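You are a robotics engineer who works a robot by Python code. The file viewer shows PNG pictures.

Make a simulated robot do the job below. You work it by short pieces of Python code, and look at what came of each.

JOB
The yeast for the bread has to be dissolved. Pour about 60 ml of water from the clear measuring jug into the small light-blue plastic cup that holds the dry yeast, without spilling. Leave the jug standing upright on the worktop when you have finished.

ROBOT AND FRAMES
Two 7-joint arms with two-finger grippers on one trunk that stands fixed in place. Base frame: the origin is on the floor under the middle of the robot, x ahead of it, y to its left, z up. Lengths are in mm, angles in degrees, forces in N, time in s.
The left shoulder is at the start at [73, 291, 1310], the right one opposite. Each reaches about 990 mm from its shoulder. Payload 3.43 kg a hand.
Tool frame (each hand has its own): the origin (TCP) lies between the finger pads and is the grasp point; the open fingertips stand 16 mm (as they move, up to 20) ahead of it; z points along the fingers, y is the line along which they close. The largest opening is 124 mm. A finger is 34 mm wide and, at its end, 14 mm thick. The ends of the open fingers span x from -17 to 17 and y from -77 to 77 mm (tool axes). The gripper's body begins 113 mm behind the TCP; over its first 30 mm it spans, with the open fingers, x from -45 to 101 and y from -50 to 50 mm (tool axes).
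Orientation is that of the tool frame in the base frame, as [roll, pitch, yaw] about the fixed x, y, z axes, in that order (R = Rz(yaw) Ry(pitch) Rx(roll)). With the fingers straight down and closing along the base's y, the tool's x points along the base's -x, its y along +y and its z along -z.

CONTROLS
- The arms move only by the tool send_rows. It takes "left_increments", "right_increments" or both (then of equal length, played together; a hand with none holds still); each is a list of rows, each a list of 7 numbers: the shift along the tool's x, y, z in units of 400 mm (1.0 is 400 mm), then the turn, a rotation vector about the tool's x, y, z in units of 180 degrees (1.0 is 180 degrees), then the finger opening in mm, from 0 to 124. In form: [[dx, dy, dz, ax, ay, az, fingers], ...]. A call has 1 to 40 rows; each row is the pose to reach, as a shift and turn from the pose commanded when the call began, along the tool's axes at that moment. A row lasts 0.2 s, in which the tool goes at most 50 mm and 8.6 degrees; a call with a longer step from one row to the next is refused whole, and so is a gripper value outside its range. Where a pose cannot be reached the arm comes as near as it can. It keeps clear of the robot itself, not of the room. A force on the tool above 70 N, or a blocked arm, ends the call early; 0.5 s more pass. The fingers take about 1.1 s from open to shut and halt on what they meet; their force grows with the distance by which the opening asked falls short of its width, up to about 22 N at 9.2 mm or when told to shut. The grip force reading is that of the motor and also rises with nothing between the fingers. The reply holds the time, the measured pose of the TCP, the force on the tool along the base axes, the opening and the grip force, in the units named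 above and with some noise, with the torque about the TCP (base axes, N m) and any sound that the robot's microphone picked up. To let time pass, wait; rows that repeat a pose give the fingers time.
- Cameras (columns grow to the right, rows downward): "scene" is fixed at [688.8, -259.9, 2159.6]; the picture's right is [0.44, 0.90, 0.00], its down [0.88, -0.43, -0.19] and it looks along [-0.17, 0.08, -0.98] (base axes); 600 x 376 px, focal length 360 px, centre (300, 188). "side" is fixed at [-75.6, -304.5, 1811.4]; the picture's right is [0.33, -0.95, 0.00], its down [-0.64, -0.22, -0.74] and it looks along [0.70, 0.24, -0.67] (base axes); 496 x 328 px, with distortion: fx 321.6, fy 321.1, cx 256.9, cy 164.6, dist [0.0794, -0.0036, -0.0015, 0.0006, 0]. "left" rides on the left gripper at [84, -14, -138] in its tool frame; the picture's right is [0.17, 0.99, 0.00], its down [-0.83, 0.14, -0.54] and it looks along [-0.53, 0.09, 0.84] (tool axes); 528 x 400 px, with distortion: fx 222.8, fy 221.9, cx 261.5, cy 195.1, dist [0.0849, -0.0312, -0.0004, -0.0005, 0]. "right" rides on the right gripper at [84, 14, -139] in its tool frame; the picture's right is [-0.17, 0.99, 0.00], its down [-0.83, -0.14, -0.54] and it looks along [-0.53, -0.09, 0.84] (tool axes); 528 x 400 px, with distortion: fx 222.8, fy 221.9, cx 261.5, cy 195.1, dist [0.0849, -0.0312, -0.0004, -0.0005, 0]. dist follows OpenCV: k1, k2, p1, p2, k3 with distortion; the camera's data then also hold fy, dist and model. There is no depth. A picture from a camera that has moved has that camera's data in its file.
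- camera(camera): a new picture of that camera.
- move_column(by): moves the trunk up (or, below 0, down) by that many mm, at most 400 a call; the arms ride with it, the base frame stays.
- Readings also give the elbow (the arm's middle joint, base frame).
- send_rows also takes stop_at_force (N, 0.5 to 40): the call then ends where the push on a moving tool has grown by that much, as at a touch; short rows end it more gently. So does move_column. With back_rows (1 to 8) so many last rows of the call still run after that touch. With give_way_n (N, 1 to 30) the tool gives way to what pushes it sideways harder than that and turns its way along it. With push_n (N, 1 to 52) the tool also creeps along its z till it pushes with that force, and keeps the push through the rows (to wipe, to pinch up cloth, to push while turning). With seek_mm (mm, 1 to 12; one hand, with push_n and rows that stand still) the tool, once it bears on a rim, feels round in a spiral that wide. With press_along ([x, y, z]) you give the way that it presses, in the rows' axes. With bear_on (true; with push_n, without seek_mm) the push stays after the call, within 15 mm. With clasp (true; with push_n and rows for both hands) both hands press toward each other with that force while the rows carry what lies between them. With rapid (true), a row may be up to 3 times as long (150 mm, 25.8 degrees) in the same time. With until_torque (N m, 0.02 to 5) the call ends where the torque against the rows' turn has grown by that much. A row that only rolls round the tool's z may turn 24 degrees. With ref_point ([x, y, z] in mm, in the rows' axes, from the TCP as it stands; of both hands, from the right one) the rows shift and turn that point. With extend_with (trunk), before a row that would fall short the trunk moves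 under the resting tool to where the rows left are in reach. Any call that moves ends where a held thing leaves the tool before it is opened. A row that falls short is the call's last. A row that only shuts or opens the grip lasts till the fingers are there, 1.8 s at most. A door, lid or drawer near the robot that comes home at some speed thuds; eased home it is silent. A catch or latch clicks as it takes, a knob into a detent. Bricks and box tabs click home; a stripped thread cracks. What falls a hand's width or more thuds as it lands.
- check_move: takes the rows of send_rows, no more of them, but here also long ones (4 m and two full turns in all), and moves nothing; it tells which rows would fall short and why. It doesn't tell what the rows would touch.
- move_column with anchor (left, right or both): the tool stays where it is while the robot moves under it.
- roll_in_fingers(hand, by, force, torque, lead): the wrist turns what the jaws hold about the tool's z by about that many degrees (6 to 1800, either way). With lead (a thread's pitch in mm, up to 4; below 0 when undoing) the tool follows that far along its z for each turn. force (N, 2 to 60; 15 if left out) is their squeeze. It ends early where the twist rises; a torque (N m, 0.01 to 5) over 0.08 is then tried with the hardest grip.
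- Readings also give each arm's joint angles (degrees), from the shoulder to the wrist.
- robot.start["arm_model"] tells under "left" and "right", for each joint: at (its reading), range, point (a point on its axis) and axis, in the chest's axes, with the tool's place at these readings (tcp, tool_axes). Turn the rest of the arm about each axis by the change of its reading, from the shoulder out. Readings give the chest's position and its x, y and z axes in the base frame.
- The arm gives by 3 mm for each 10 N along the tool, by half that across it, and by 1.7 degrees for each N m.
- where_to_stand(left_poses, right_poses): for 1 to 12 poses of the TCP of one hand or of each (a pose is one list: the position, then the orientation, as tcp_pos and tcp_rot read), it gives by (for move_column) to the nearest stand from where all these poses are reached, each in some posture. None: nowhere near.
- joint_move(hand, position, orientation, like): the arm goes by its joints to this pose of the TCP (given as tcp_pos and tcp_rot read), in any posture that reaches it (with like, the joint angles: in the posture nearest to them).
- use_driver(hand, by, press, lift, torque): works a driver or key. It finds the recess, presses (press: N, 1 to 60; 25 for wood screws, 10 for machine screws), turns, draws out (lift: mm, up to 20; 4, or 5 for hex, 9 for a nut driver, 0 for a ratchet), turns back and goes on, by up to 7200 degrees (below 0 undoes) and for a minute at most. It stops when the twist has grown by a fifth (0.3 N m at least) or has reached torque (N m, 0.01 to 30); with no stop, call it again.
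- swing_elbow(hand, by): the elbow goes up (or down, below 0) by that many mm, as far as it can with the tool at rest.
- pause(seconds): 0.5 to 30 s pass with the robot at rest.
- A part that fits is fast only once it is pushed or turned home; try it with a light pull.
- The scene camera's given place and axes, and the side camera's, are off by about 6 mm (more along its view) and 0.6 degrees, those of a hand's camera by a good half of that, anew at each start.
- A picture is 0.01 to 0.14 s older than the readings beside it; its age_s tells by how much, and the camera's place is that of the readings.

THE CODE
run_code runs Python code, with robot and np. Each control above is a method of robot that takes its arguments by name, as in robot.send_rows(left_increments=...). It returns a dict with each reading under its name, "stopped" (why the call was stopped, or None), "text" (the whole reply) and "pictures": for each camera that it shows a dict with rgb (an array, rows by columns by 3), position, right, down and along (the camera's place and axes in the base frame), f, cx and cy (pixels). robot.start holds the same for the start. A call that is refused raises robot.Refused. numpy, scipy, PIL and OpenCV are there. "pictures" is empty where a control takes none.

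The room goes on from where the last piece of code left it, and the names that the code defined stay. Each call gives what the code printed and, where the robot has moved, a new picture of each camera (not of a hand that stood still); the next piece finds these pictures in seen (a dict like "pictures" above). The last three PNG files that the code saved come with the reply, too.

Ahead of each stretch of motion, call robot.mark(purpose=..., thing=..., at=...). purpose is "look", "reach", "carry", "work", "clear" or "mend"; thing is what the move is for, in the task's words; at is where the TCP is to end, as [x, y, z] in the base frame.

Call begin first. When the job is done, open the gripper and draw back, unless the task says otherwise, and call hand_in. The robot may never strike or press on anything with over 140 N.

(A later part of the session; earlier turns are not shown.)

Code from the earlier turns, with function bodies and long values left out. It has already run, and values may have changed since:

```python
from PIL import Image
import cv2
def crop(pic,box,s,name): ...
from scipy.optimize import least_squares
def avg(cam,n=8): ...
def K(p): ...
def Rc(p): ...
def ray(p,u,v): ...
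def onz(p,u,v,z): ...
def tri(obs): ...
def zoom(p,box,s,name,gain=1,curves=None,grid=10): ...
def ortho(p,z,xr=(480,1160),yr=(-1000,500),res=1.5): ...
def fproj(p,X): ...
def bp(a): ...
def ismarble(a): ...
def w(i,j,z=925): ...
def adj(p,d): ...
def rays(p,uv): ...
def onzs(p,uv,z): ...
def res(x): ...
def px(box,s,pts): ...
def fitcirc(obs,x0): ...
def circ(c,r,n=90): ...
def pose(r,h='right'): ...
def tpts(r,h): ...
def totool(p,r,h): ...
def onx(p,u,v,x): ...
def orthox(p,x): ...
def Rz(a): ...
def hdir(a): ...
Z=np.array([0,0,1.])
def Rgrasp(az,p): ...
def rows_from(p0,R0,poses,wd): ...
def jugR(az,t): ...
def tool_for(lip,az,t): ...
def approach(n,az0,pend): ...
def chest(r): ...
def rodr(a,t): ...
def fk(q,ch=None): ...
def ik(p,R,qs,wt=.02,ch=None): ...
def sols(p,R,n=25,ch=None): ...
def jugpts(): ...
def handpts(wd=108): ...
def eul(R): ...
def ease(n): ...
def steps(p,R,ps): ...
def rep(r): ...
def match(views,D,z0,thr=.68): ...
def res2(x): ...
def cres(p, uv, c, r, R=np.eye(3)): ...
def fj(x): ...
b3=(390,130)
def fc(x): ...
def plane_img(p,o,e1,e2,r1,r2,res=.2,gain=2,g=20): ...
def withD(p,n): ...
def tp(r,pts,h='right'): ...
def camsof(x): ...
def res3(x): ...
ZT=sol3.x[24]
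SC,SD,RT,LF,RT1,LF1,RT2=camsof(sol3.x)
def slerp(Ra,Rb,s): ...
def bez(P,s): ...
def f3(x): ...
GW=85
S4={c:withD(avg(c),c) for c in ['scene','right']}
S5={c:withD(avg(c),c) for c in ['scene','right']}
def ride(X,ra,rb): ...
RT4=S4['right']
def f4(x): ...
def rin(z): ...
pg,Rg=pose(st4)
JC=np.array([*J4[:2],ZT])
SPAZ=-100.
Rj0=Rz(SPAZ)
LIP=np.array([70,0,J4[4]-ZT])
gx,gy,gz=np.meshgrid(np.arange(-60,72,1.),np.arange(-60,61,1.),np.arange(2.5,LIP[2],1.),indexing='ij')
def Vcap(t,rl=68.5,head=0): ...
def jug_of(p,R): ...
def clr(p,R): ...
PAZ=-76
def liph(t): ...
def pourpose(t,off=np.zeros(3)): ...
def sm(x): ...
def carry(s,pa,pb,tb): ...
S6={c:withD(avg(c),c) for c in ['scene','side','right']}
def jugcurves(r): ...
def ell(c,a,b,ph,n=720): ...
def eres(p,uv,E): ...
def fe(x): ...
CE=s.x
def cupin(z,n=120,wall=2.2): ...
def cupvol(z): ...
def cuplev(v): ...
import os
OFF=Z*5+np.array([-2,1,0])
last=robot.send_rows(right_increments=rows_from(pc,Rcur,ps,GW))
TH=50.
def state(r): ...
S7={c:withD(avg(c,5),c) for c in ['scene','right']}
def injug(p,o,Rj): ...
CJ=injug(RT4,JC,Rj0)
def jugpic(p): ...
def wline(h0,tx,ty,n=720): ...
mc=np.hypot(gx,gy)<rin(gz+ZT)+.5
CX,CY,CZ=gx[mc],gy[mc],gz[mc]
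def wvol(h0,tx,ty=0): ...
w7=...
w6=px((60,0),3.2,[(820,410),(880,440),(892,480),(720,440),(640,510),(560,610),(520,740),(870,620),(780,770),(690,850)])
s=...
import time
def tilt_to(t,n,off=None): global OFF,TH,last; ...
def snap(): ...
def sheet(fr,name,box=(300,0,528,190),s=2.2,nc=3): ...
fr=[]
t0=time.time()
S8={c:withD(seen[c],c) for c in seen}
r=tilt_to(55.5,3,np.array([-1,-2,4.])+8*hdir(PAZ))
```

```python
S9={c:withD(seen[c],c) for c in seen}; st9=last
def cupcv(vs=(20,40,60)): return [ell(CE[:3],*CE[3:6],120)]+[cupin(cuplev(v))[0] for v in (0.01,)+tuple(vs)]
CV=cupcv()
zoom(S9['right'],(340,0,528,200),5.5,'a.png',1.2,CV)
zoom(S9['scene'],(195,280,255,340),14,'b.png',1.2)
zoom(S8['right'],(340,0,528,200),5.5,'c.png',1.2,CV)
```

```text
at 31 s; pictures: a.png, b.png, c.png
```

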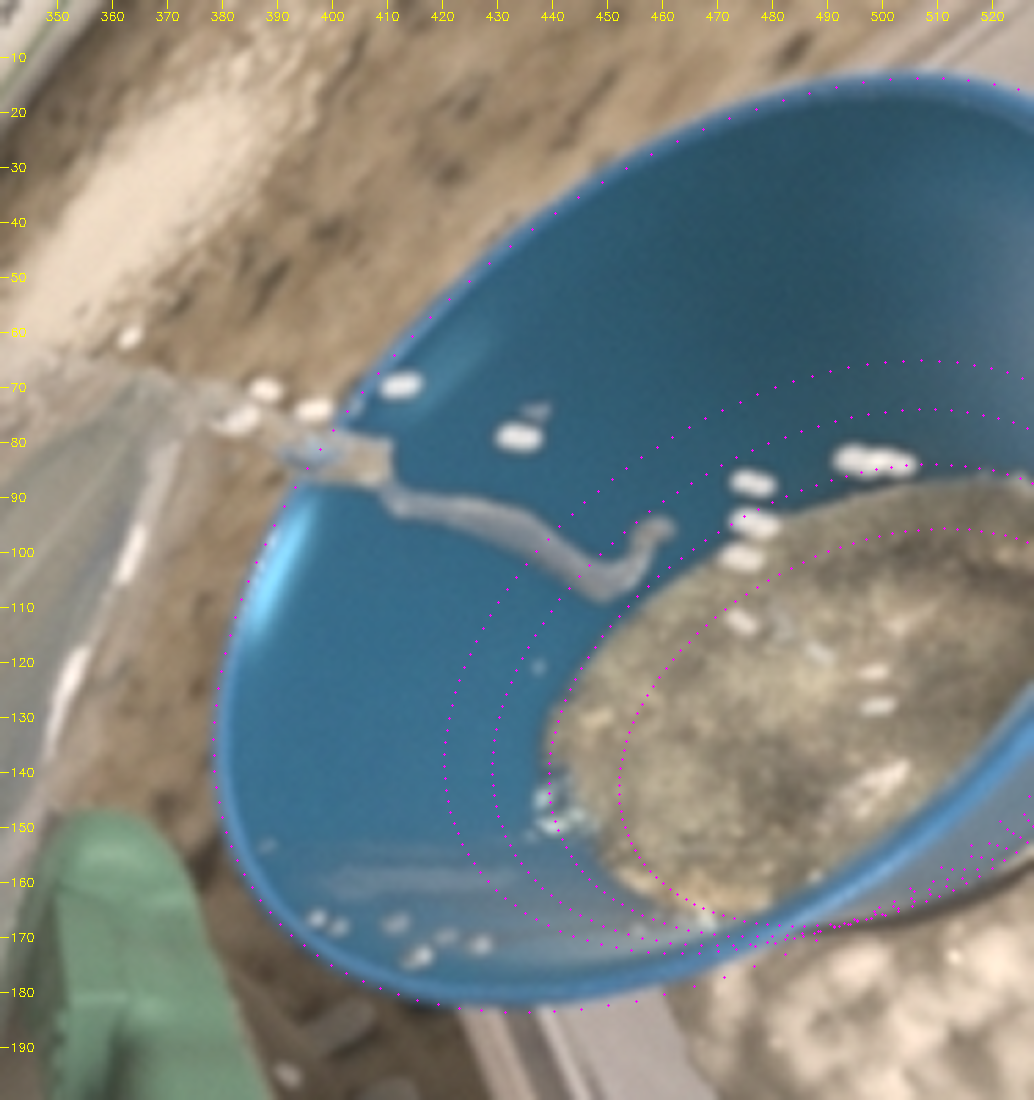

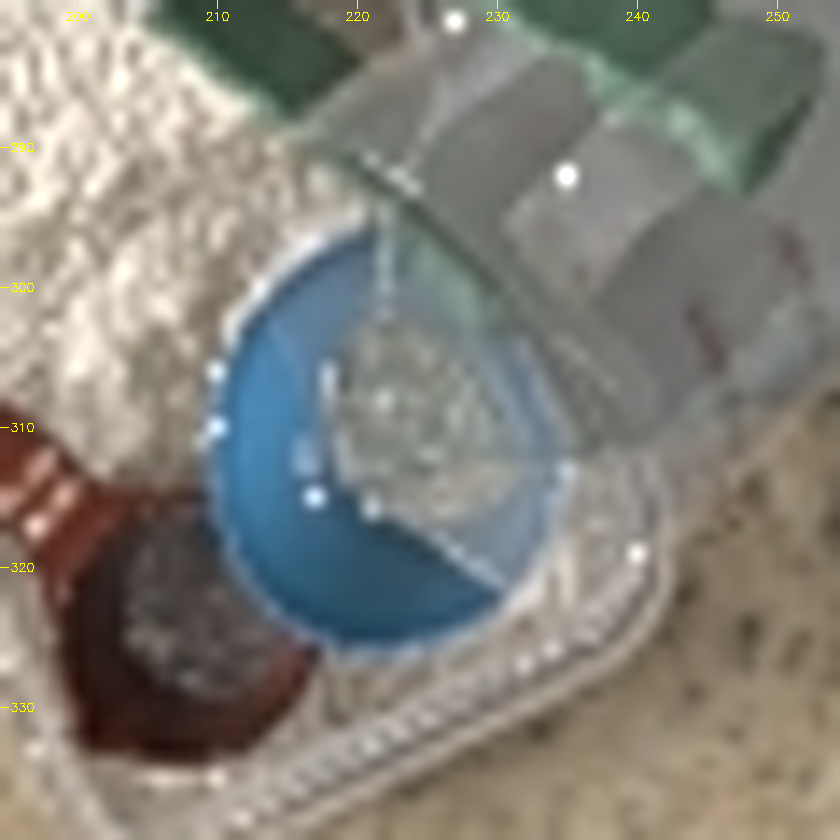

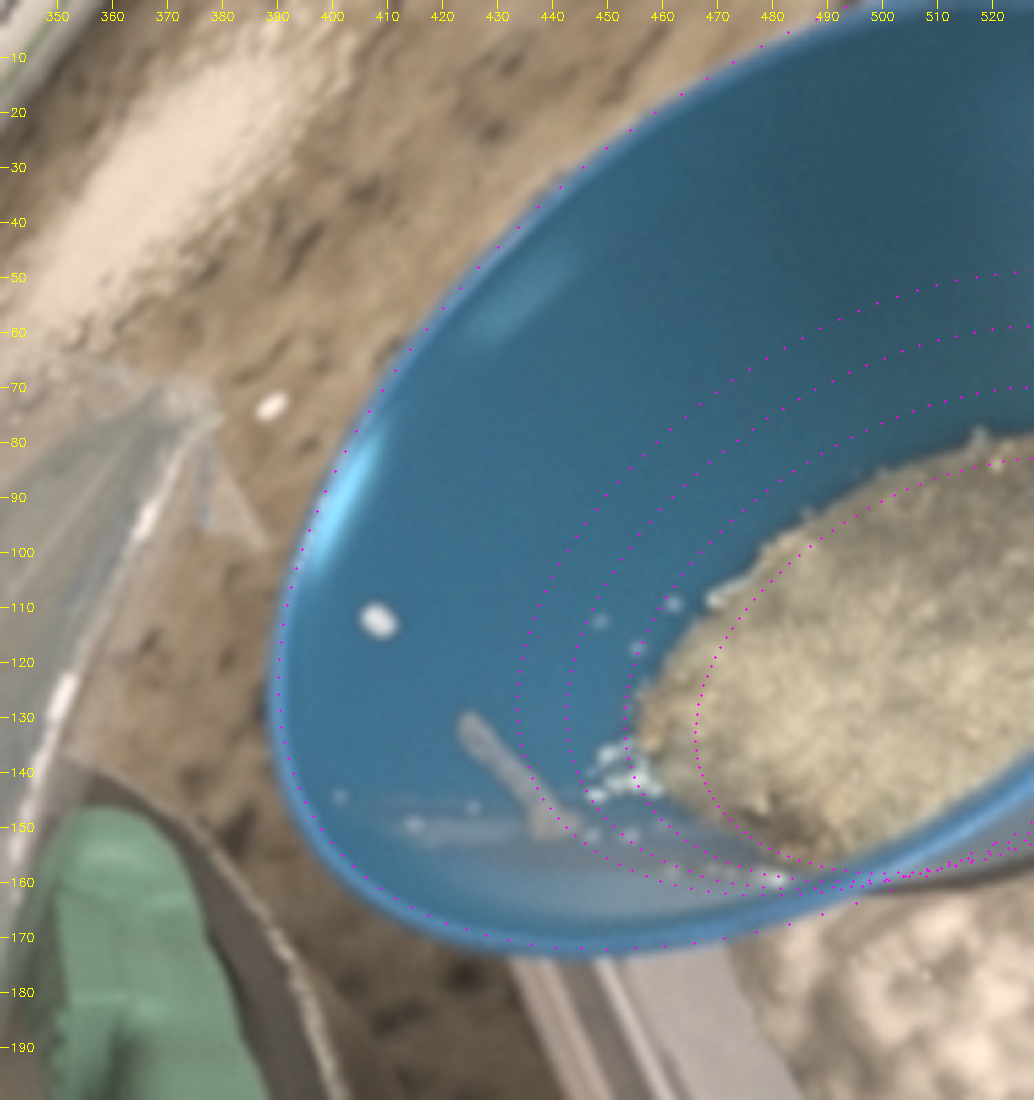

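```python
t0=time.time()
ZS=np.arange(920,992,.5); GEN=np.stack([cupin(z,60)[0] for z in ZS],1)  # az, z, 3
azs=np.degrees(np.arctan2(GEN[:,60,1]-CE[1],GEN[:,60,0]-CE[0])); GEN=GEN[(azs>5)&(azs<95)]
AR=np.array([cupin(z,4)[1] for z in ZS]); VS=np.cumsum(AR)*.5/1000; VS-=np.interp(CE[6],ZS,VS)
def level(p):
    uv=fproj(p,GEN.reshape(-1,3)).reshape(len(GEN),-1,2).astype(np.float32)
    c=cv2.remap(p['rgb'],uv[...,0],uv[...,1],cv2.INTER_LINEAR).astype(float)
    b=((c[...,2]-c[...,0])/(c[...,2]+c[...,0]+1)>.06)*2.-1; cs=np.cumsum(b,1)
    lo_=ZS[cs[:,:110].argmin(1)]; up=ZS[100+cs[:,100:].argmax(1)]
    return float(np.median(lo_)),float(np.median(up)),float(np.subtract(*np.percentile(lo_,[75,25])))
for S in(S6,S7,S8,S9):
    l=level(S['right']); print(l,np.interp(l[0],ZS,VS))
print([clr(*pourpose(t,OFF+Z*dz+hdir(PAZ)*df)) for t,dz,df in((57.2,-3,0),(54,2,2),(50,6,2),(47,8,2))],time.time()-t0)
```

```text
(928.0, 985.0, 0.75) 0.2216467583869015
(928.0, 985.0, 0.5) 0.2216467583869015
(933.5, 986.0, 4.5) 10.336330603470786
(937.5, 985.5, 2.25) 18.674365114205585
[(36, 12, 77), (35, 10, 79), (35, 12, 80), (35, 15, 82)] 0.029970645904541016
at 31 s; pictures: none, as the robot has not moved
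```

```python
tilt_to(57.2,3,OFF-Z*3)
fr=[];vs=[];adds=0;since=0
for i in range(30):
    p=snap(); fr.append(p); l=level(p); v=float(np.interp(l[0]-np.clip(l[1]-985,-1.5,1.5),ZS,VS)); vs.append(v); since+=1
    rate=max(0,(vs[-1]-vs[-3])/2) if len(vs)>2 else 3.
    print(i,l,round(v,1),round(rate,1))
    if v+2.2*min(rate,6)>=56: break
    if since>=4 and rate<1.7 and adds<3 and v<50:
        tilt_to(TH+.6,1); adds+=1; since=0
tilt_to(47.5,4,OFF+Z*10+2*hdir(PAZ))
r=robot.pause(seconds=2); rep(r); st10=r
S10={c:withD(avg(c,2),c) for c in ['right']}
l=level(S10['right']); print(l,np.interp(l[0],ZS,VS))
sheet(fr[:12],'a.png',(330,0,528,240),2,4)
zoom(S10['right'],(340,20,528,260),5,'b.png',1.2,CV)
```

```text
33.4 None (np.float64(57.06), array([ 738.1, -543.9, 1034.6])) [-0.6, -0.1, -5.9] {}
0 (943.0, 984.5, 0.75) 32.8 3.0
1 (947.5, 984.5, 1.0) 44.8 3.0
2 (946.0, 984.5, 1.5) 40.7 3.9
3 (948.5, 984.5, 2.5) 47.7 1.4
36.8 None (np.float64(57.77), array([ 738.2, -543.8, 1034. ])) [-0.3, -0.4, -5.1] {}
4 (949.0, 985.0, 1.75) 47.7 3.5
5 (954.0, 985.0, 2.0) 62.8 7.6
39.3 None (np.float64(47.19), array([ 739.1, -545.8, 1050.6])) [0.0, 0.0, -5.5] {}
None {'time_s': 41.7, 'tcp_pos': [706.8, -464.4, 1064.5], 'tcp_rot': [-112.4, -37.5, -49.5], 'ft_force': [0.0, -0.9, -5.2], 'mean force': [0.01, 0.1, -5.08], 'wrist_torque': [-0.13, 0.01, 0.02], 'width': 121.0, 'gripper_force': 21.6, 'joint angles': [-35.2, 96.8, 56.0, 106.2, -5.4, 3.7, -41.7], 'elbow': [168.7, -669.1, 1221.9], 'trunk travel left (down, up)': [-365.0, 226.0], 'chest position': [73.8, -0.6, 1221.8]}
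(953.0, 985.0, 1.0) 59.65543414016852
at 43 s; pictures: scene, right, side, a.png, b.png
```

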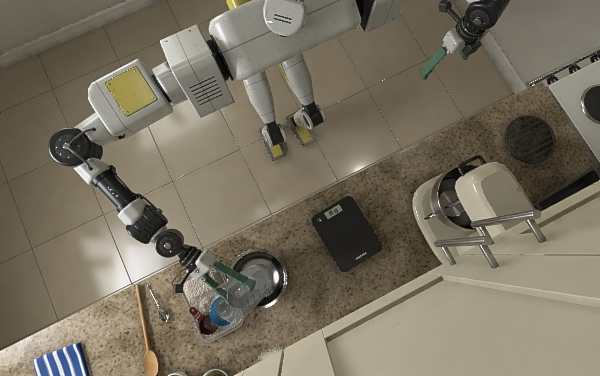

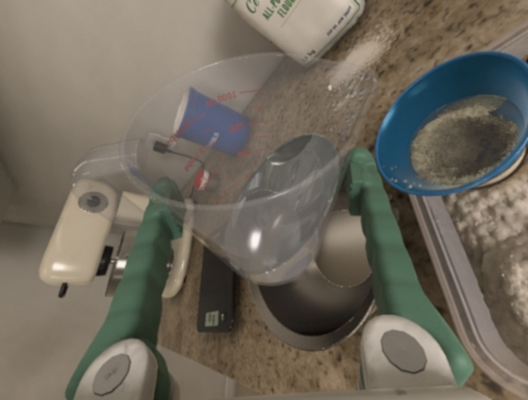

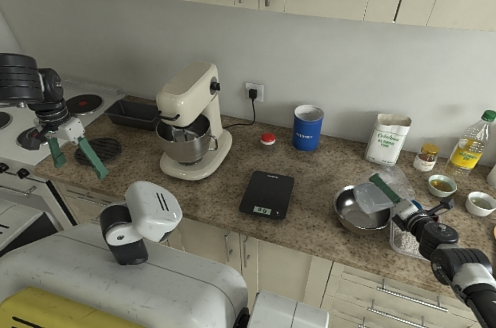

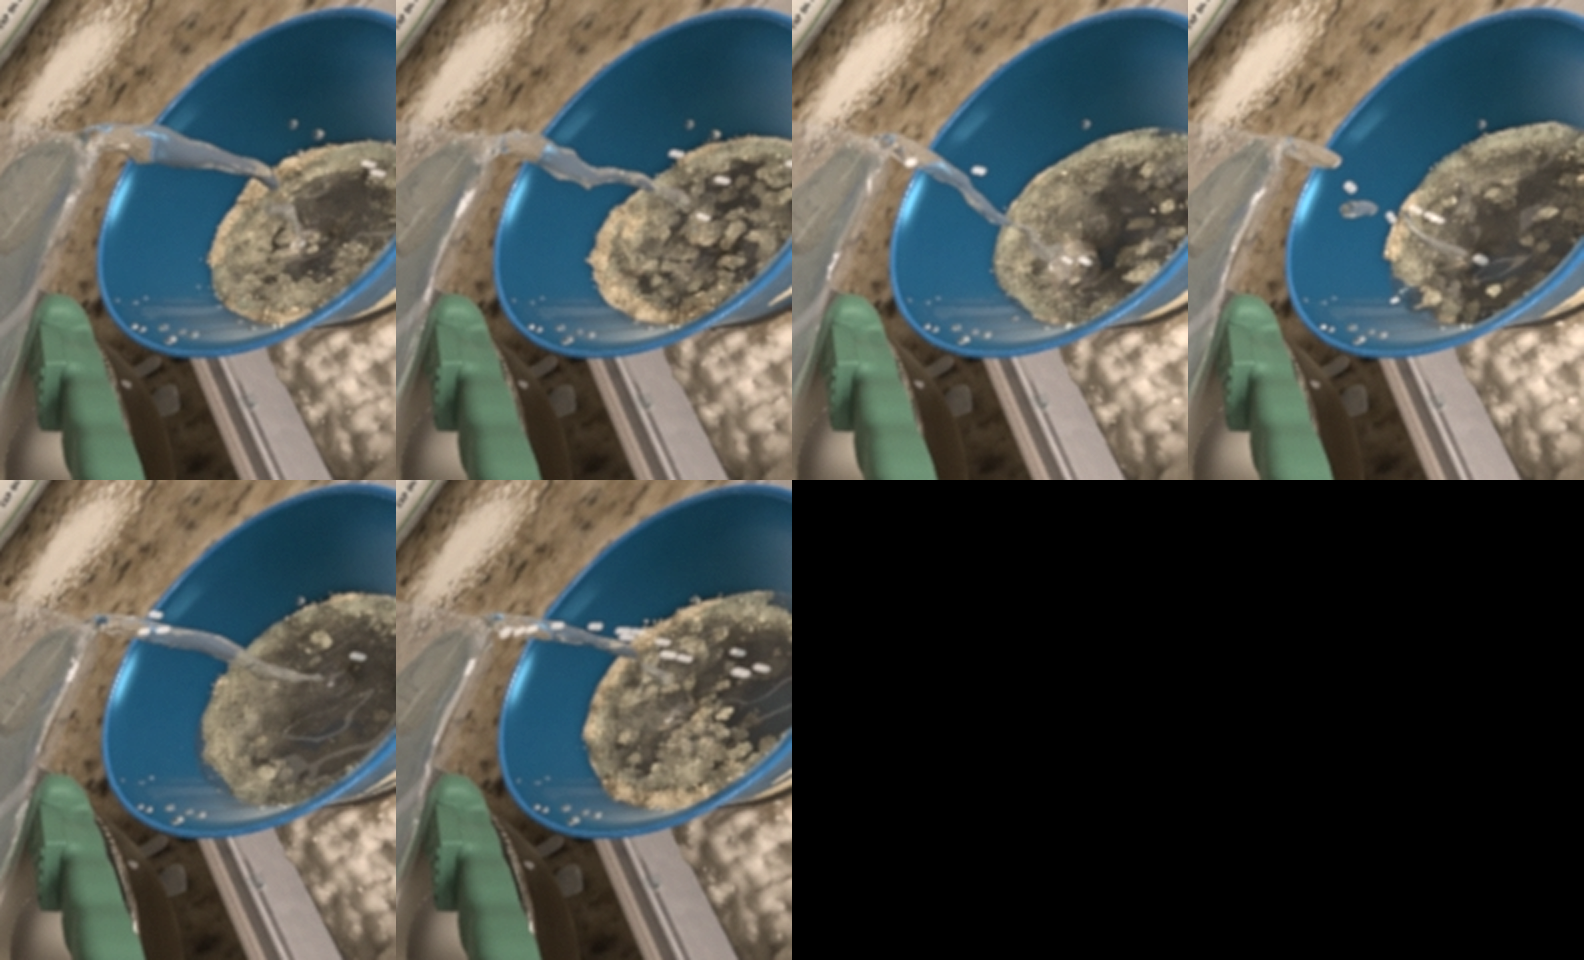

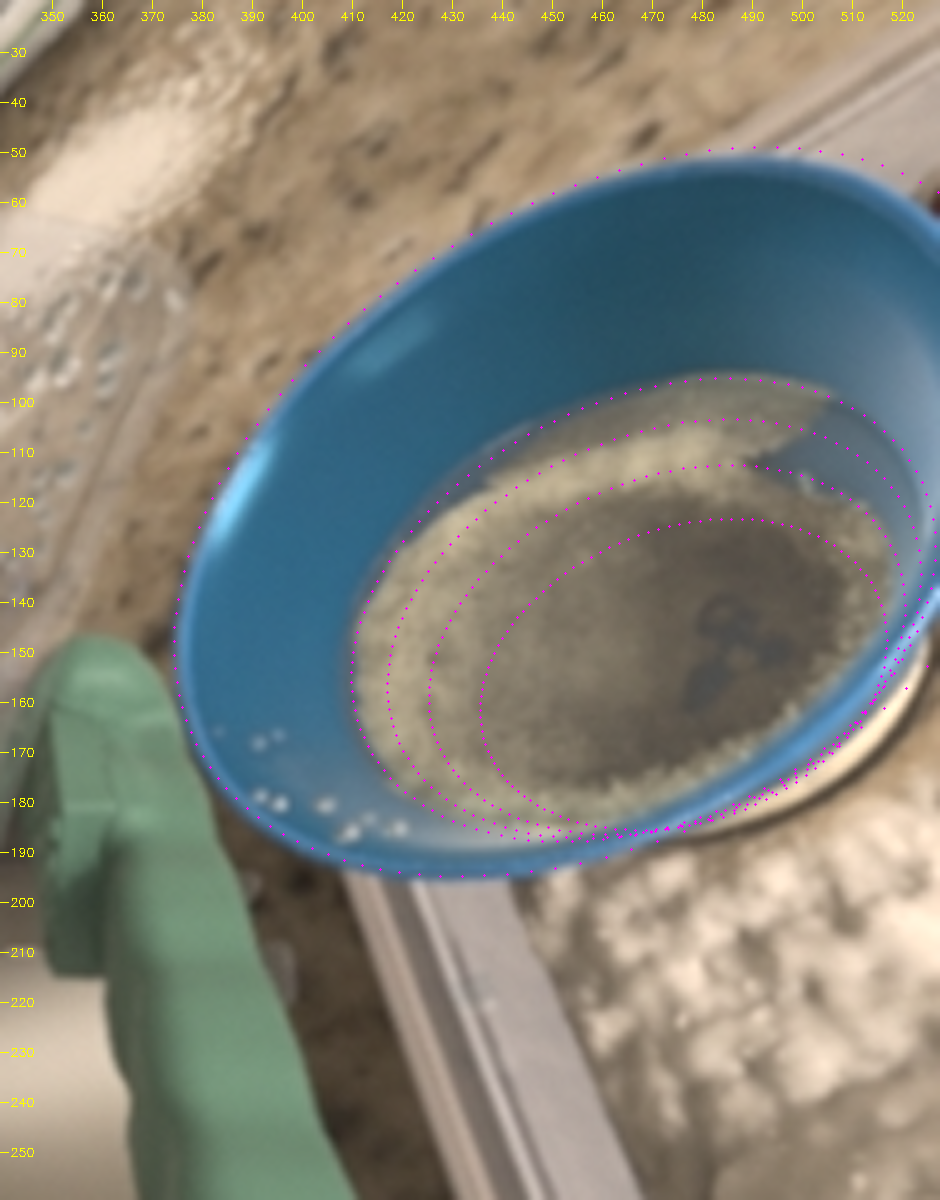

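```python
pc,Rcur=pourpose(TH,OFF)
pe=pg+Z*8
def back(s):
    u=1-s
    p=bez([pe,pe+Z*(1150-pe[2]),np.array([760,-398,1145]),np.array([690,-425,1115]),pc],u)
    Rj=jugR(SPAZ+(PAZ-SPAZ)*sm((u-.1)/.7),TH*sm((u-.35)/.65))
    return p,Rj@Rj0.T@Rg
ps=[back(s) for s in ease(28)]
cl=[clr(*x) for x in ps]; print(steps(pc,Rcur,ps),cl)
rows=rows_from(pc,Rcur,ps,GW); chk=robot.check_move(right_increments=rows)['text']; print(chk)
if chk.startswith('every') and min(c[0] for c in cl)>18 and min(c[1] for c in cl)>10:
    robot.mark(purpose='carry',thing='clear measuring jug',at=[round(float(v)) for v in pg])
    last=robot.send_rows(right_increments=rows); rep(last); print(state(last),pg)
    if last['stopped'] is None:
        pc,Rcur=pose(last)
        last=robot.send_rows(right_increments=rows_from(pc,Rcur,[(pc+Z*(pg[2]-2.5-pc[2])*s,Rcur) for s in (.3,.55,.75,.9,1)],GW),stop_at_force=5); rep(last); print(state(last))
```

```text
(np.float64(18.50905285008649), np.float64(4.56412477035799)) [(37, 15, 82), (42, 20, 84), (45, 27, 87), (46, 36, 92), (46, 45, 96), (46, 54, 101), (45, 62, 106), (43, 71, 111), (42, 79, 116), (42, 88, 122), (43, 96, 127), (46, 104, 133), (49, 110, 138), (51, 115, 142), (53, 119, 147), (53, 121, 144), (51, 121, 140), (47, 119, 135), (42, 116, 130), (37, 112, 122), (34, 106, 113), (36, 98, 102), (41, 88, 88), (46, 76, 73), (49, 61, 55), (50, 50, 40), (50, 39, 29), (50, 33, 23)]
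every row is in reach
None {'time_s': 53.9, 'tcp_pos': [886.5, -370.5, 1005.3], 'tcp_rot': [-179.3, -69.0, -15.7], 'ft_force': [0.2, -0.1, -4.2], 'wrist_torque': [-0.05, 0.05, 0.01], 'width': 121.0, 'gripper_force': 21.6, 'joint angles': [-46.0, 144.4, 57.8, 84.5, -27.0, -48.6, -40.5], 'elbow': [416.5, -494.2, 1257.5], "right joints allow a turn about the tool's z of": [240.0, -130.0], 'trunk travel left (down, up)': [-365.0, 226.0], 'chest position': [74.0, -0.5, 1221.5]}
(np.float64(0.15), array([ 886.3, -440.7, 1059.4])) [ 886.  -372.   995.7]
stopped in row 5 (right hand): the force on the tool changed by as much as was asked; the commanded pose now lies on the row's line, as far along as the tool got {'time_s': 55.9, 'tcp_pos': [887.0, -370.6, 994.6], 'tcp_rot': [-179.7, -69.5, -15.9], 'ft_force': [-0.4, -0.7, -3.1], 'wrist_torque': [0.04, -0.06, 0.0], 'width': 121.0, 'gripper_force': 21.3, 'joint angles': [-46.7, 145.0, 57.1, 84.1, -26.1, -49.6, -40.1], 'elbow': [419.8, -490.0, 1254.6], "right joints allow a turn about the tool's z of": [240.0, -130.0], 'trunk travel left (down, up)': [-365.0, 226.0], 'chest position': [73.6, -0.4, 1221.5], 'stopped in row 5 (right hand)': "the force on the tool changed by as much as was asked; the commanded pose now lies on the row's line, as far along as the tool got"}
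(np.float64(0.4), array([ 885.7, -440.5, 1049. ]))
at 56 s; pictures: scene, right, side
```

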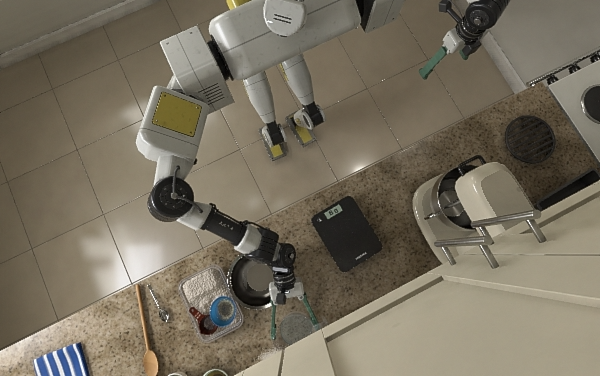

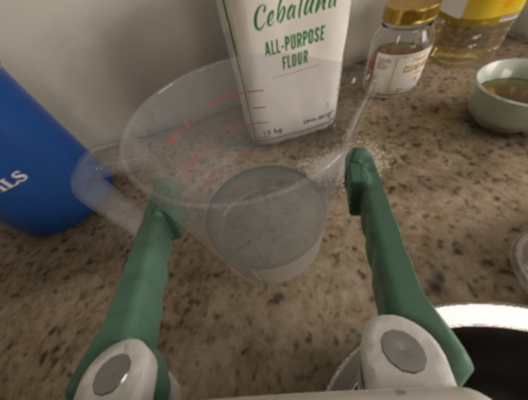

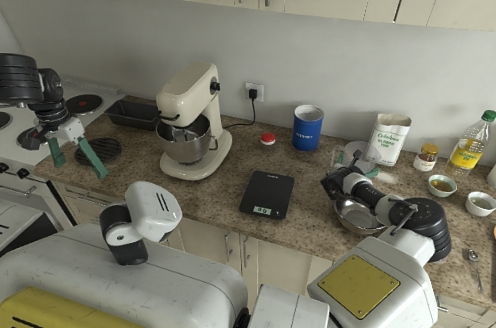

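```python
S11={c:withD(avg(c,3),c) for c in ['right','scene']}; st11=last
def edgelevel(p,hs):
    q=jugpic(p); g=q['rgbf'].astype(np.float32); f=(g[...,0]-g[...,1])/(g.sum(2)+1)*10+np.log(g.sum(2))*.5
    out=[]
    for h_ in hs:
        r_=rin(ZT+h_); a=fproj(q,circ([0,0,h_],r_+1.2,180)).astype(np.float32); b=fproj(q,circ([0,0,h_],r_-1.2,180)).astype(np.float32)
        out.append(cv2.remap(f,a[:,:1],a[:,1:],cv2.INTER_LINEAR)[:,0]-cv2.remap(f,b[:,:1],b[:,1:],cv2.INTER_LINEAR)[:,0])
    out=np.array(out); return hs[out[:,25:65].mean(1).argmax()],hs[out[:,115:155].mean(1).argmax()]
hs=np.arange(44,66,.1)
e=[edgelevel(S['right'],hs) for S in(S4,S5,S11)]; print(e)
ha,hb=np.mean(e[:2]),np.mean(e[2]); print(ha,hb,wvol(ha,0)-wvol(hb,0))
zoom(jugpic(S5['right']),(180,135,350,295),5,'a.png',1.5,[circ([0,0,ha],rin(ZT+ha))]);zoom(jugpic(S11['right']),(180,135,350,295),5,'b.png',1.5,[circ([0,0,hb],rin(ZT+hb))])
Image.fromarray(np.hstack([np.array(Image.open(f)) for f in('a.png','b.png')])).save('a.png')
zoom(SC,(170,245,295,350),7,'b.png',1.2);zoom(S11['scene'],(170,245,295,350),7,'c.png',1.2)
Image.fromarray(np.hstack([np.array(Image.open(f)) for f in('b.png','c.png')])).save('b.png'); os.remove('c.png')
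```

```text
[(np.float64(59.200000000000216), np.float64(56.10000000000017)), (np.float64(59.50000000000022), np.float64(56.400000000000176)), (np.float64(49.300000000000075), np.float64(46.10000000000003))]
57.800000000000196 47.70000000000005 82.6705000000012
at 63 s; pictures: a.png, b.png
```

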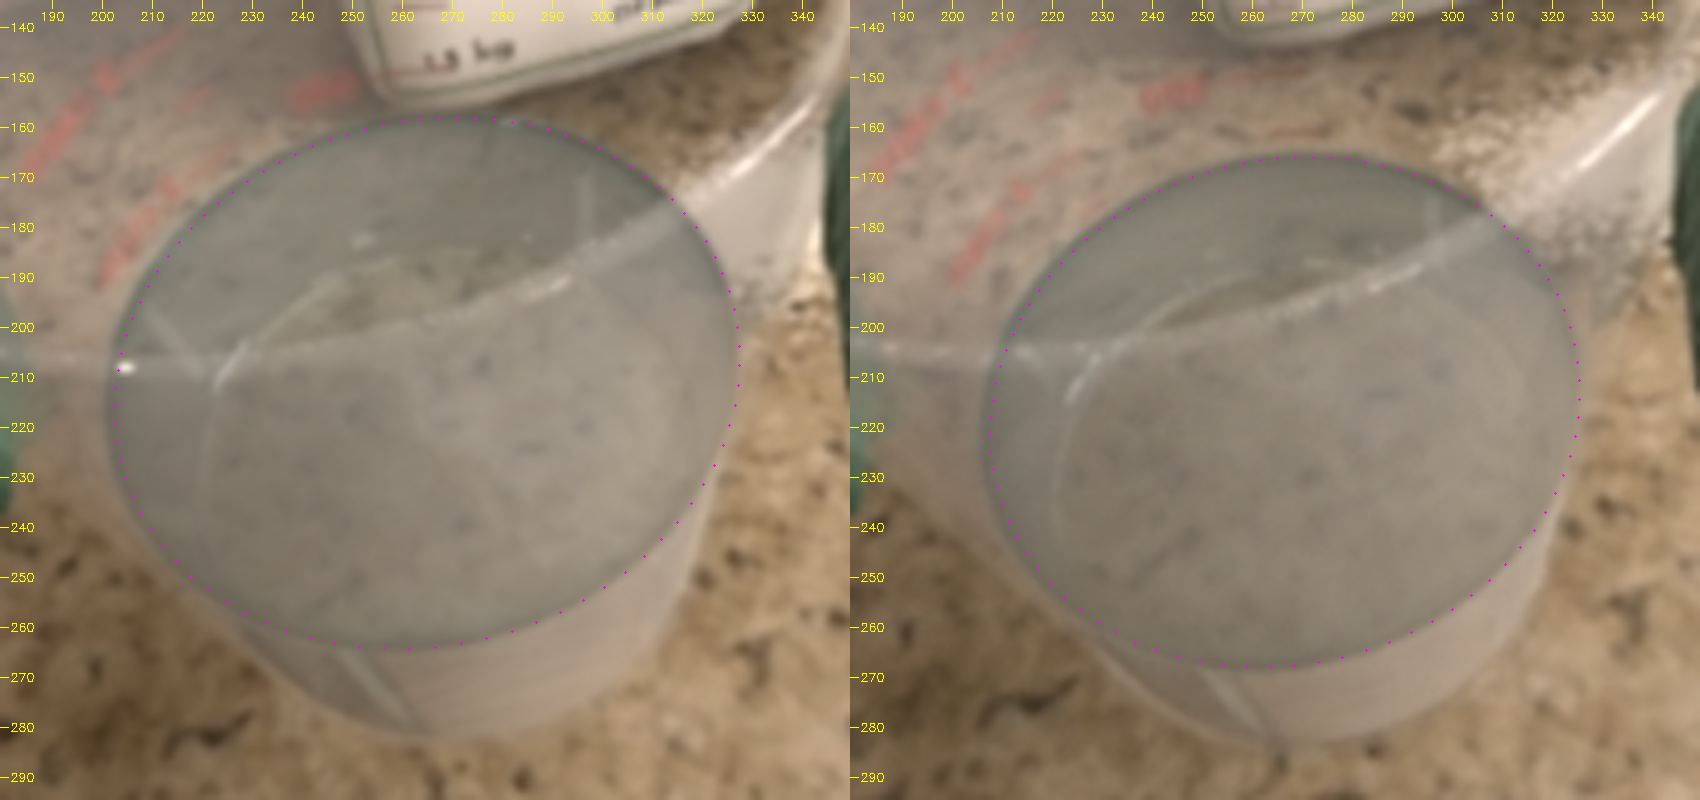

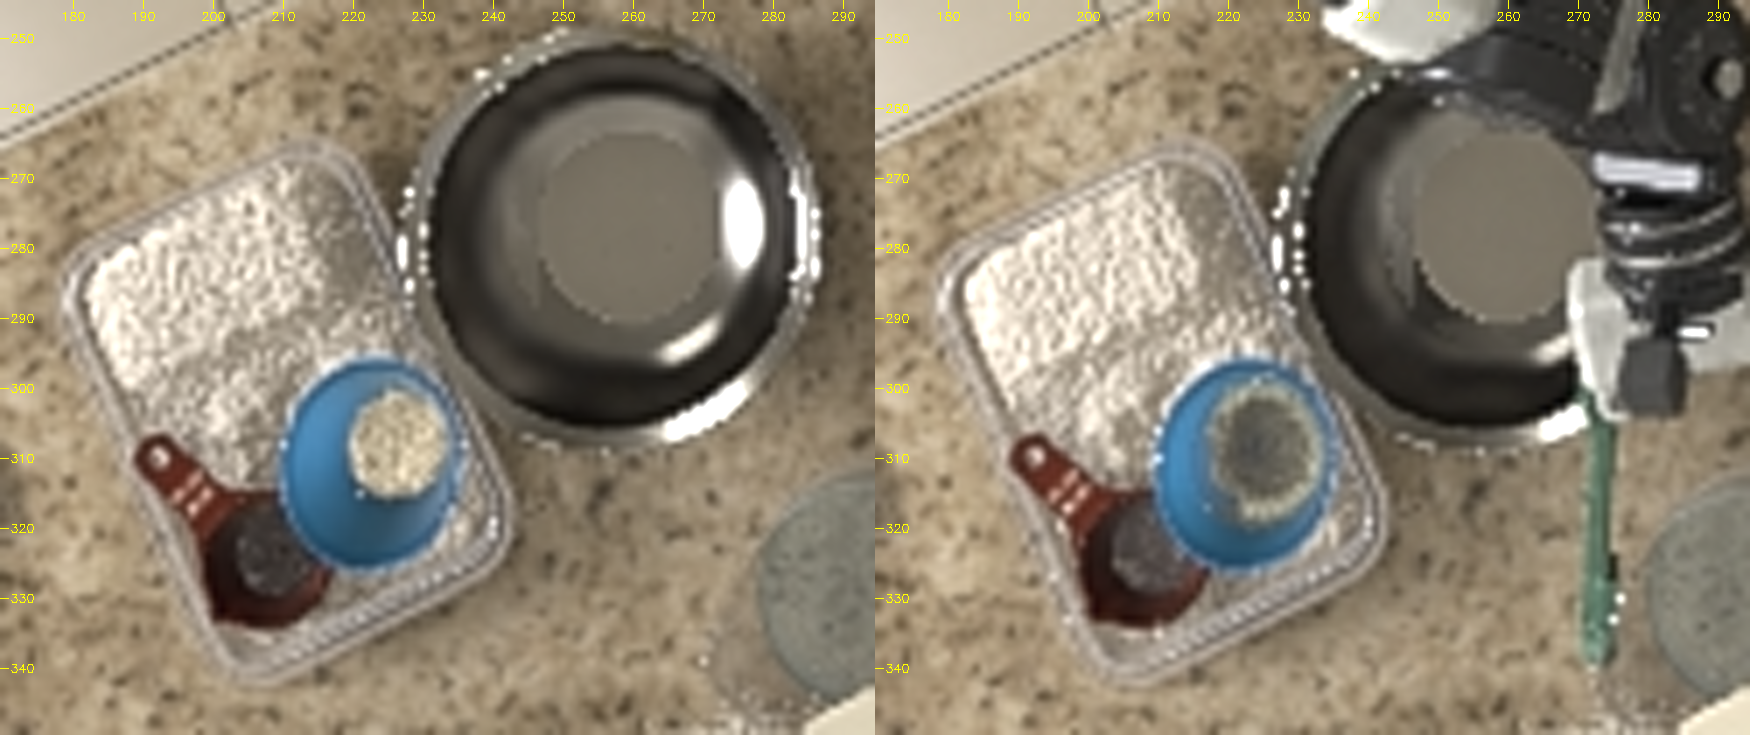

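```python
S11b=withD(avg('right',8),'right')
def unwrap(p,dr=0.):
    A,H=np.meshgrid(np.radians(np.arange(150,50,-.25)),np.arange(135,30,-.125)); r_=rin(ZT+H)+dr
    uv=fproj(CJ,np.stack([r_*np.cos(A),r_*np.sin(A),H],-1).reshape(-1,3)).reshape(A.shape+(2,)).astype(np.float32)
    return cv2.remap(p['rgbf'].astype(np.float32),uv[...,0],uv[...,1],cv2.INTER_CUBIC)
U=[unwrap(p) for p in(S4['right'],S5['right'],S6['right'],S11b)]
def red(u):
    f=(u[...,0]-2*u[...,1]+u[...,2])/u.sum(2); return (f-cv2.GaussianBlur(f,(0,0),25)).astype(np.float32)
Rd=[red(u) for u in U]
for k in(0,1,2):
    o=[]
    for a,b in((90,200),(290,400),(500,575)):
        r=cv2.matchTemplate(Rd[3][a-30:b+30,20:330],Rd[k][a:b,50:300],cv2.TM_CCOEFF_NORMED); i,j=np.unravel_index(r.argmax(),r.shape); o.append(((i-30)*.125,(j-30)*.25,round(float(r.max()),2)))
    print(k,o)
im=np.clip((np.hstack(U)-110)*2.2+128,0,255).astype(np.uint8).copy()
for h_ in range(40,135,10): cv2.putText(im,'-'+str(h_),(0,int((135-h_)*8)+4),0,.45,(255,255,0))
Image.fromarray(im).save('a.png'); Image.fromarray(np.clip(np.hstack(Rd)*4000+90,0,255).astype(np.uint8)).save('b.png')
print(edgelevel(S11b,hs))
```

```text
0 [(np.float64(0.25), np.float64(0.25), 0.99), (np.float64(0.25), np.float64(0.0), 0.98), (np.float64(0.375), np.float64(0.0), 0.98)]
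1 [(np.float64(0.375), np.float64(0.25), 0.98), (np.float64(0.375), np.float64(0.0), 0.97), (np.float64(0.5), np.float64(0.0), 0.96)]
2 [(np.float64(0.25), np.float64(0.0), 0.87), (np.float64(0.25), np.float64(-0.25), 0.86), (np.float64(0.625), np.float64(0.25), 0.95)]
(np.float64(49.40000000000008), np.float64(45.700000000000024))
at 71 s; pictures: a.png, b.png
```

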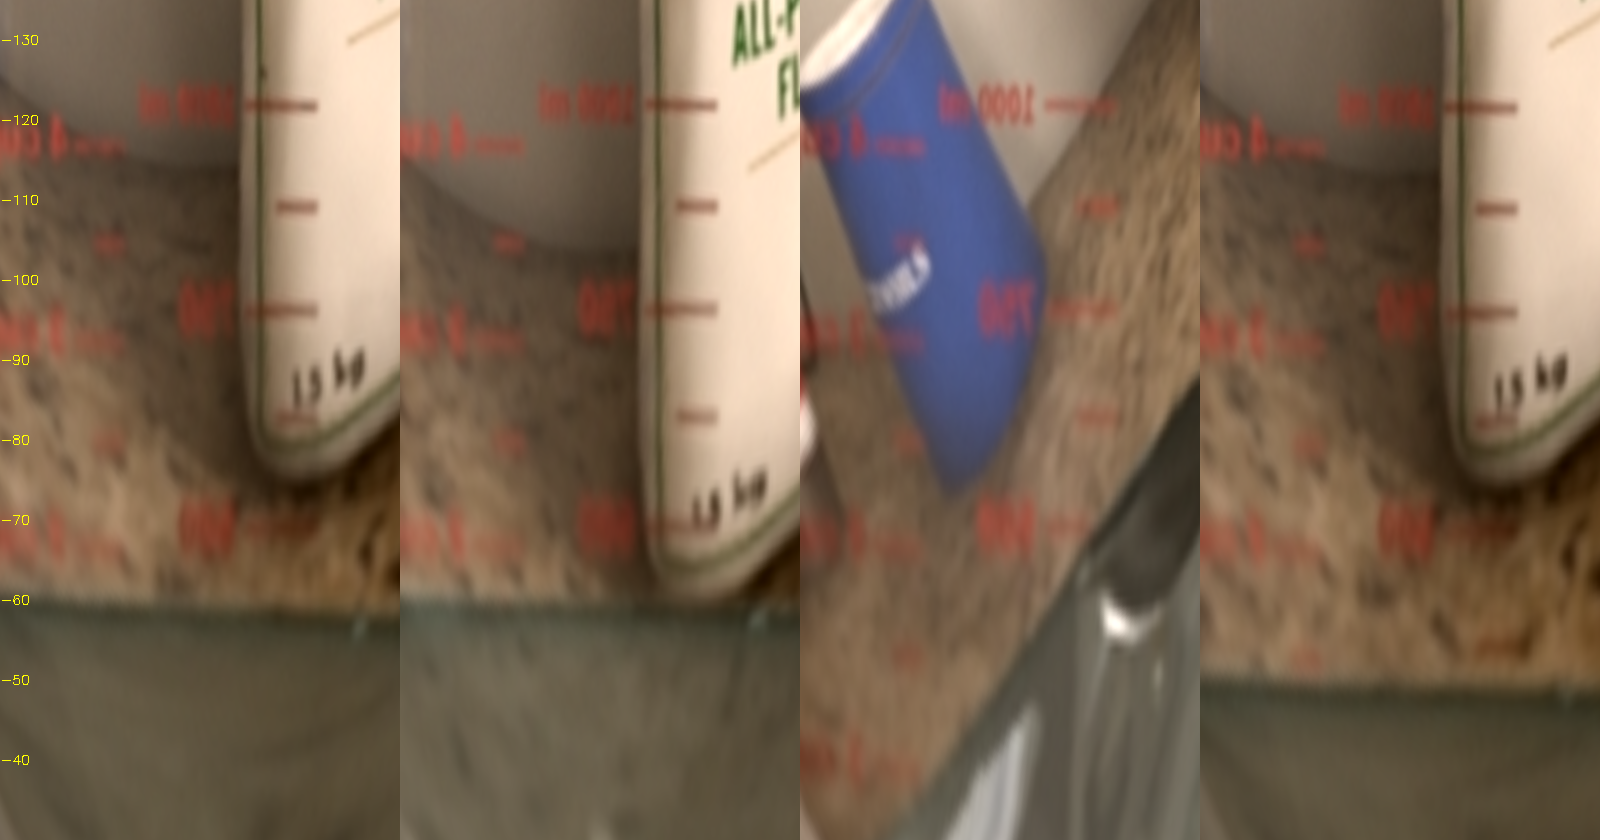

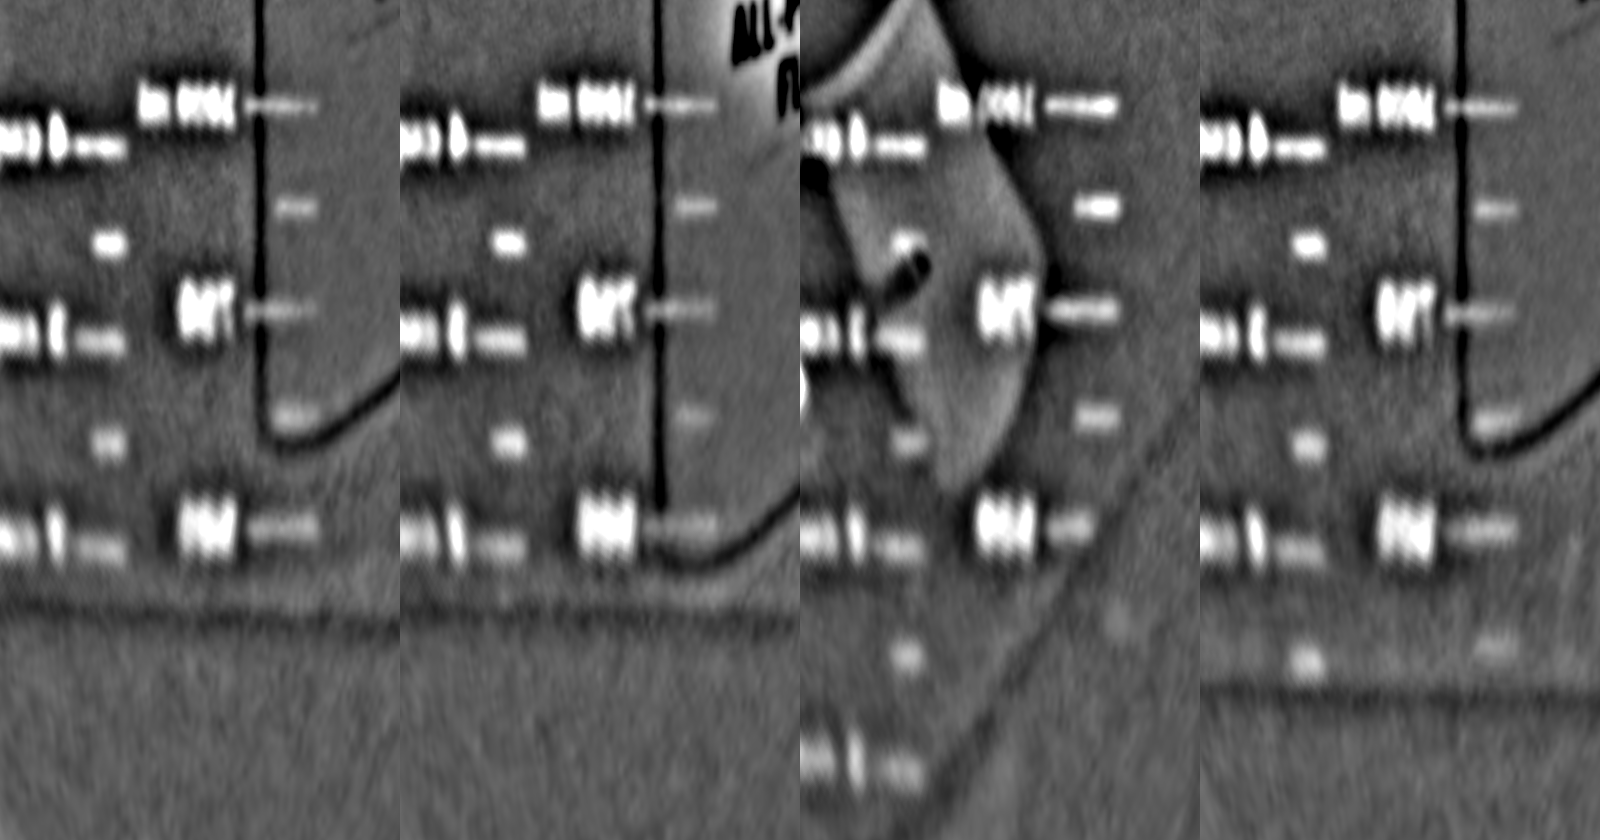

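```python
CH=chest(last); qn=np.array(last['right_joint angles']); pc,Rcur=pose(last)
JO,JR=jug_of(pc,Rcur); JRIM=JO+JR@[0,0,LIP[2]]; print('jug rim',JRIM)
print('scoop',tri([(SC,*px((170,258),11,[(415,740)])[0]),(RT,*px((200,150),10,[(390,725)])[0]),(SD,*px((380,185),14,[(690,450)])[0])]))
print('tray corner',tri([(SC,*px((170,258),11,[(795,715)])[0]),(RT2,*px(b3,9,[(60,420)])[0])]))
a=onz(SC,321,329,1400);b=onz(SC,321,329,1600);c=onx(SD,400,24,780);d=onx(SD,400,24,850);print(a,b,c,d)
CC=CE[:3].copy()
def cuptool(Rcg,pcg,lip,az,t,al):
    # cup frame: origin rim centre, +x the pouring side (opposite to the tool's heading)
    Rc0=Rz(al+180); Rcu=jugR(az,t); o=lip-Rcu@[44,0,0]
    return o+Rcu@Rc0.T@(pcg-CC),Rcu@Rc0.T@Rcg
for al,pt in((-55,90),(-55,80),(-70,90),(-55,70)):
    Rcg=Rgrasp(al,pt); pcg=CC+13*Rcg[:,2]; ppre=pcg+Z*60
    ps=[(pc-70*Rcur[:,2],Rcur)]+[(bez([pc-70*Rcur[:,2],[760,-340,1070],ppre+Z*50,ppre],s),Rgrasp(-15.5+(al+15.5)*s,21+(pt-21)*s)) for s in np.linspace(0,1,9)[1:]]+[(pcg,Rcg),(pcg+Z*100,Rcg)]
    for az in(180,165):
        ps2=ps+[cuptool(Rcg,pcg,np.array([770,-460,1140]),(al+180+az)/2,5,al)]+[cuptool(Rcg,pcg,JRIM+hdir(az)*dd+Z*hh,az,t,al) for dd,hh,t in((50,80,22),(35,60,35),(30,42,47),(30,42,56))]
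        print(al,pt,az,robot.check_move(right_increments=rows_from(pc,Rcur,ps2,124))['text'])
    q=qn
    for k,(p,R) in enumerate(ps2):
        q,e=ik(p,R,q)
        if k in(4,8,9,10,11,12,14): print('  ',k,q.round(),round(e,1),fk(q)[2][4].round())
```

```text
jug rim [ 898.32 -371.69 1048.93]
scoop (array([ 760.71, -623.02,  940.67]), [np.float64(0.4523081708193438), np.float64(2.129977145938755), np.float64(2.165354699041488)])
tray corner (array([ 804.73, -520.06,  941.61]), [np.float64(0.10304986192562052), np.float64(0.10304986192563768)])
[ 844.9  -283.11 1400.  ] [ 804.45 -275.51 1600.  ] [ 780.   -363.98 1529.78] [ 850.   -368.78 1506.9 ]
-55 90 180 right hand would fall short: row 8, 9, 10, 11, 12, 13, 14, 15 (row 8: joint 2, 5 at its end (1 is at the shoulder); short by 19.0 mm and 8.0 degrees; another posture of the arm reaches the last pose; with extend_with the robot looks for a place from which the rows are in reach)
-55 90 165 right hand would fall short: row 8, 9, 10, 11, 12, 13, 14, 15, 16 (row 8: joint 2, 5 at its end (1 is at the shoulder); short by 19.0 mm and 8.0 degrees; another posture of the arm reaches the last pose; with extend_with the robot looks for a place from which the rows are in reach)
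   4 [-35. 141.  74.  81. -82. -16. -15.] 0.0 [ 620. -354. 1340.]
   8 [-34. 146.  54.  42. -83.  29. -30.] 38.3 [ 681. -504. 1337.]
   9 [-42. 146.  61.  38. -83.  23. -32.] 30.5 [ 693. -510. 1285.]
   10 [-29. 146.  50.  45. -83.  32. -29.] 45.9 [ 669. -500. 1371.]
   11 [-29. 146.  65.  49. -83.  18. -41.] 82.3 [ 661. -456. 1416.]
   12 [-39. 146.  88.  59. -75.  -6. -53.] 89.3 [ 663. -395. 1389.]
   14 [-48. 146.  95.  65. -63. -29. -55.] 23.1 [ 667. -368. 1333.]
-55 80 180 right hand would fall short: row 9, 10, 11, 12, 13, 14 (row 9: joint 2, 5 at its end (1 is at the shoulder); short by 14.0 mm and 6.0 degrees; another posture of the arm reaches the last pose; with extend_with the robot looks for a place from which the rows are in reach)
-55 80 165 right hand would fall short: row 9, 10, 11, 12, 13, 14, 15 (row 9: joint 2, 5 at its end (1 is at the shoulder); short by 14.0 mm and 6.0 degrees; another posture of the arm reaches the last pose; with extend_with the robot looks for a place from which the rows are in reach)
   4 [-35. 140.  73.  86. -82. -22. -11.] 0.0 [ 608. -346. 1328.]
   8 [-35. 146.  59.  46. -83.  17. -26.] 16.2 [ 682. -481. 1340.]
   9 [-43. 146.  67.  41. -83.  10. -29.] 7.9 [ 696. -490. 1286.]
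   10 [-30. 146.  54.  48. -83.  20. -25.] 24.1 [ 670. -478. 1374.]
   11 [-30. 146.  71.  51. -83.   7. -40.] 54.4 [ 661. -442. 1417.]
   12 [-41. 146.  91.  61. -72. -14. -53.] 61.0 [ 662. -384. 1380.]
   14 [-51. 146.  97.  69. -57. -39. -56.] 0.2 [ 664. -352. 1307.]
-70 90 180 right hand would fall short: row 7, 8, 9, 10, 11, 12, 13, 14, 15 (row 7: joint 2, 5 at its end (1 is at the shoulder); short by 24.0 mm and 9.0 degrees; another posture of the arm reaches the last pose; with extend_with the robot looks for a place from which the rows are in reach)
-70 90 165 right hand would fall short: row 7, 8, 9, 10, 11, 12, 13, 14, 15, 16 (row 7: joint 2, 5 at its end (1 is at the shoulder); short by 24.0 mm and 9.0 degrees; another posture of the arm reaches the last pose; with extend_with the robot looks for a place from which the rows are in reach)
   4 [-33. 146.  68.  77. -83. -13.  -7.] 0.0 [ 633. -332. 1339.]
   8 [-34. 146.  54.  42. -83.  29. -15.] 38.4 [ 681. -504. 1337.]
   9 [-42. 146.  61.  38. -83.  23. -16.] 30.6 [ 693. -510. 1285.]
   10 [-29. 146.  50.  45. -83.  32. -14.] 46.0 [ 669. -500. 1371.]
   11 [-28. 146.  64.  49. -83.  18. -34.] 81.8 [ 660. -456. 1416.]
   12 [-39. 146.  88.  59. -75.  -6. -53.] 89.3 [ 663. -395. 1389.]
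   14 [-48. 146.  95.  65. -63. -29. -55.] 23.1 [ 667. -368. 1333.]
-55 70 180 right hand would fall short: row 12, 13 (row 12: joint 2, 5 at its end (1 is at the shoulder); short by 110.0 mm and 25.0 degrees; another posture of the arm reaches the last pose; with extend_with the robot looks for a place from which the rows are in reach)
-55 70 165 right hand would fall short: row 12, 13, 14 (row 12: joint 2, 5 at its end (1 is at the shoulder); short by 114.0 mm and 21.0 degrees; another posture of the arm reaches the last pose; with extend_with the robot looks for a place from which the rows are in reach)
   4 [-36. 140.  73.  90. -81. -28.  -8.] 0.0 [ 597. -338. 1314.]
   8 [-35. 145.  63.  53. -83.   4. -20.] 0.0 [ 677. -455. 1335.]
   9 [-40. 143.  63.  56. -78.   1. -17.] 0.0 [ 678. -458. 1276.]
   10 [-30. 146.  58.  53. -83.   9. -20.] 5.2 [ 669. -450. 1370.]
   11 [-32. 146.  76.  53. -83.  -4. -39.] 28.1 [ 661. -426. 1414.]
   12 [-44. 146.  93.  64. -68. -23. -53.] 34.6 [ 661. -371. 1365.]
   14 [-53. 142.  91.  78. -44. -47. -58.] 0.0 [ 642. -354. 1264.]
at 80 s; pictures: scene, side
```

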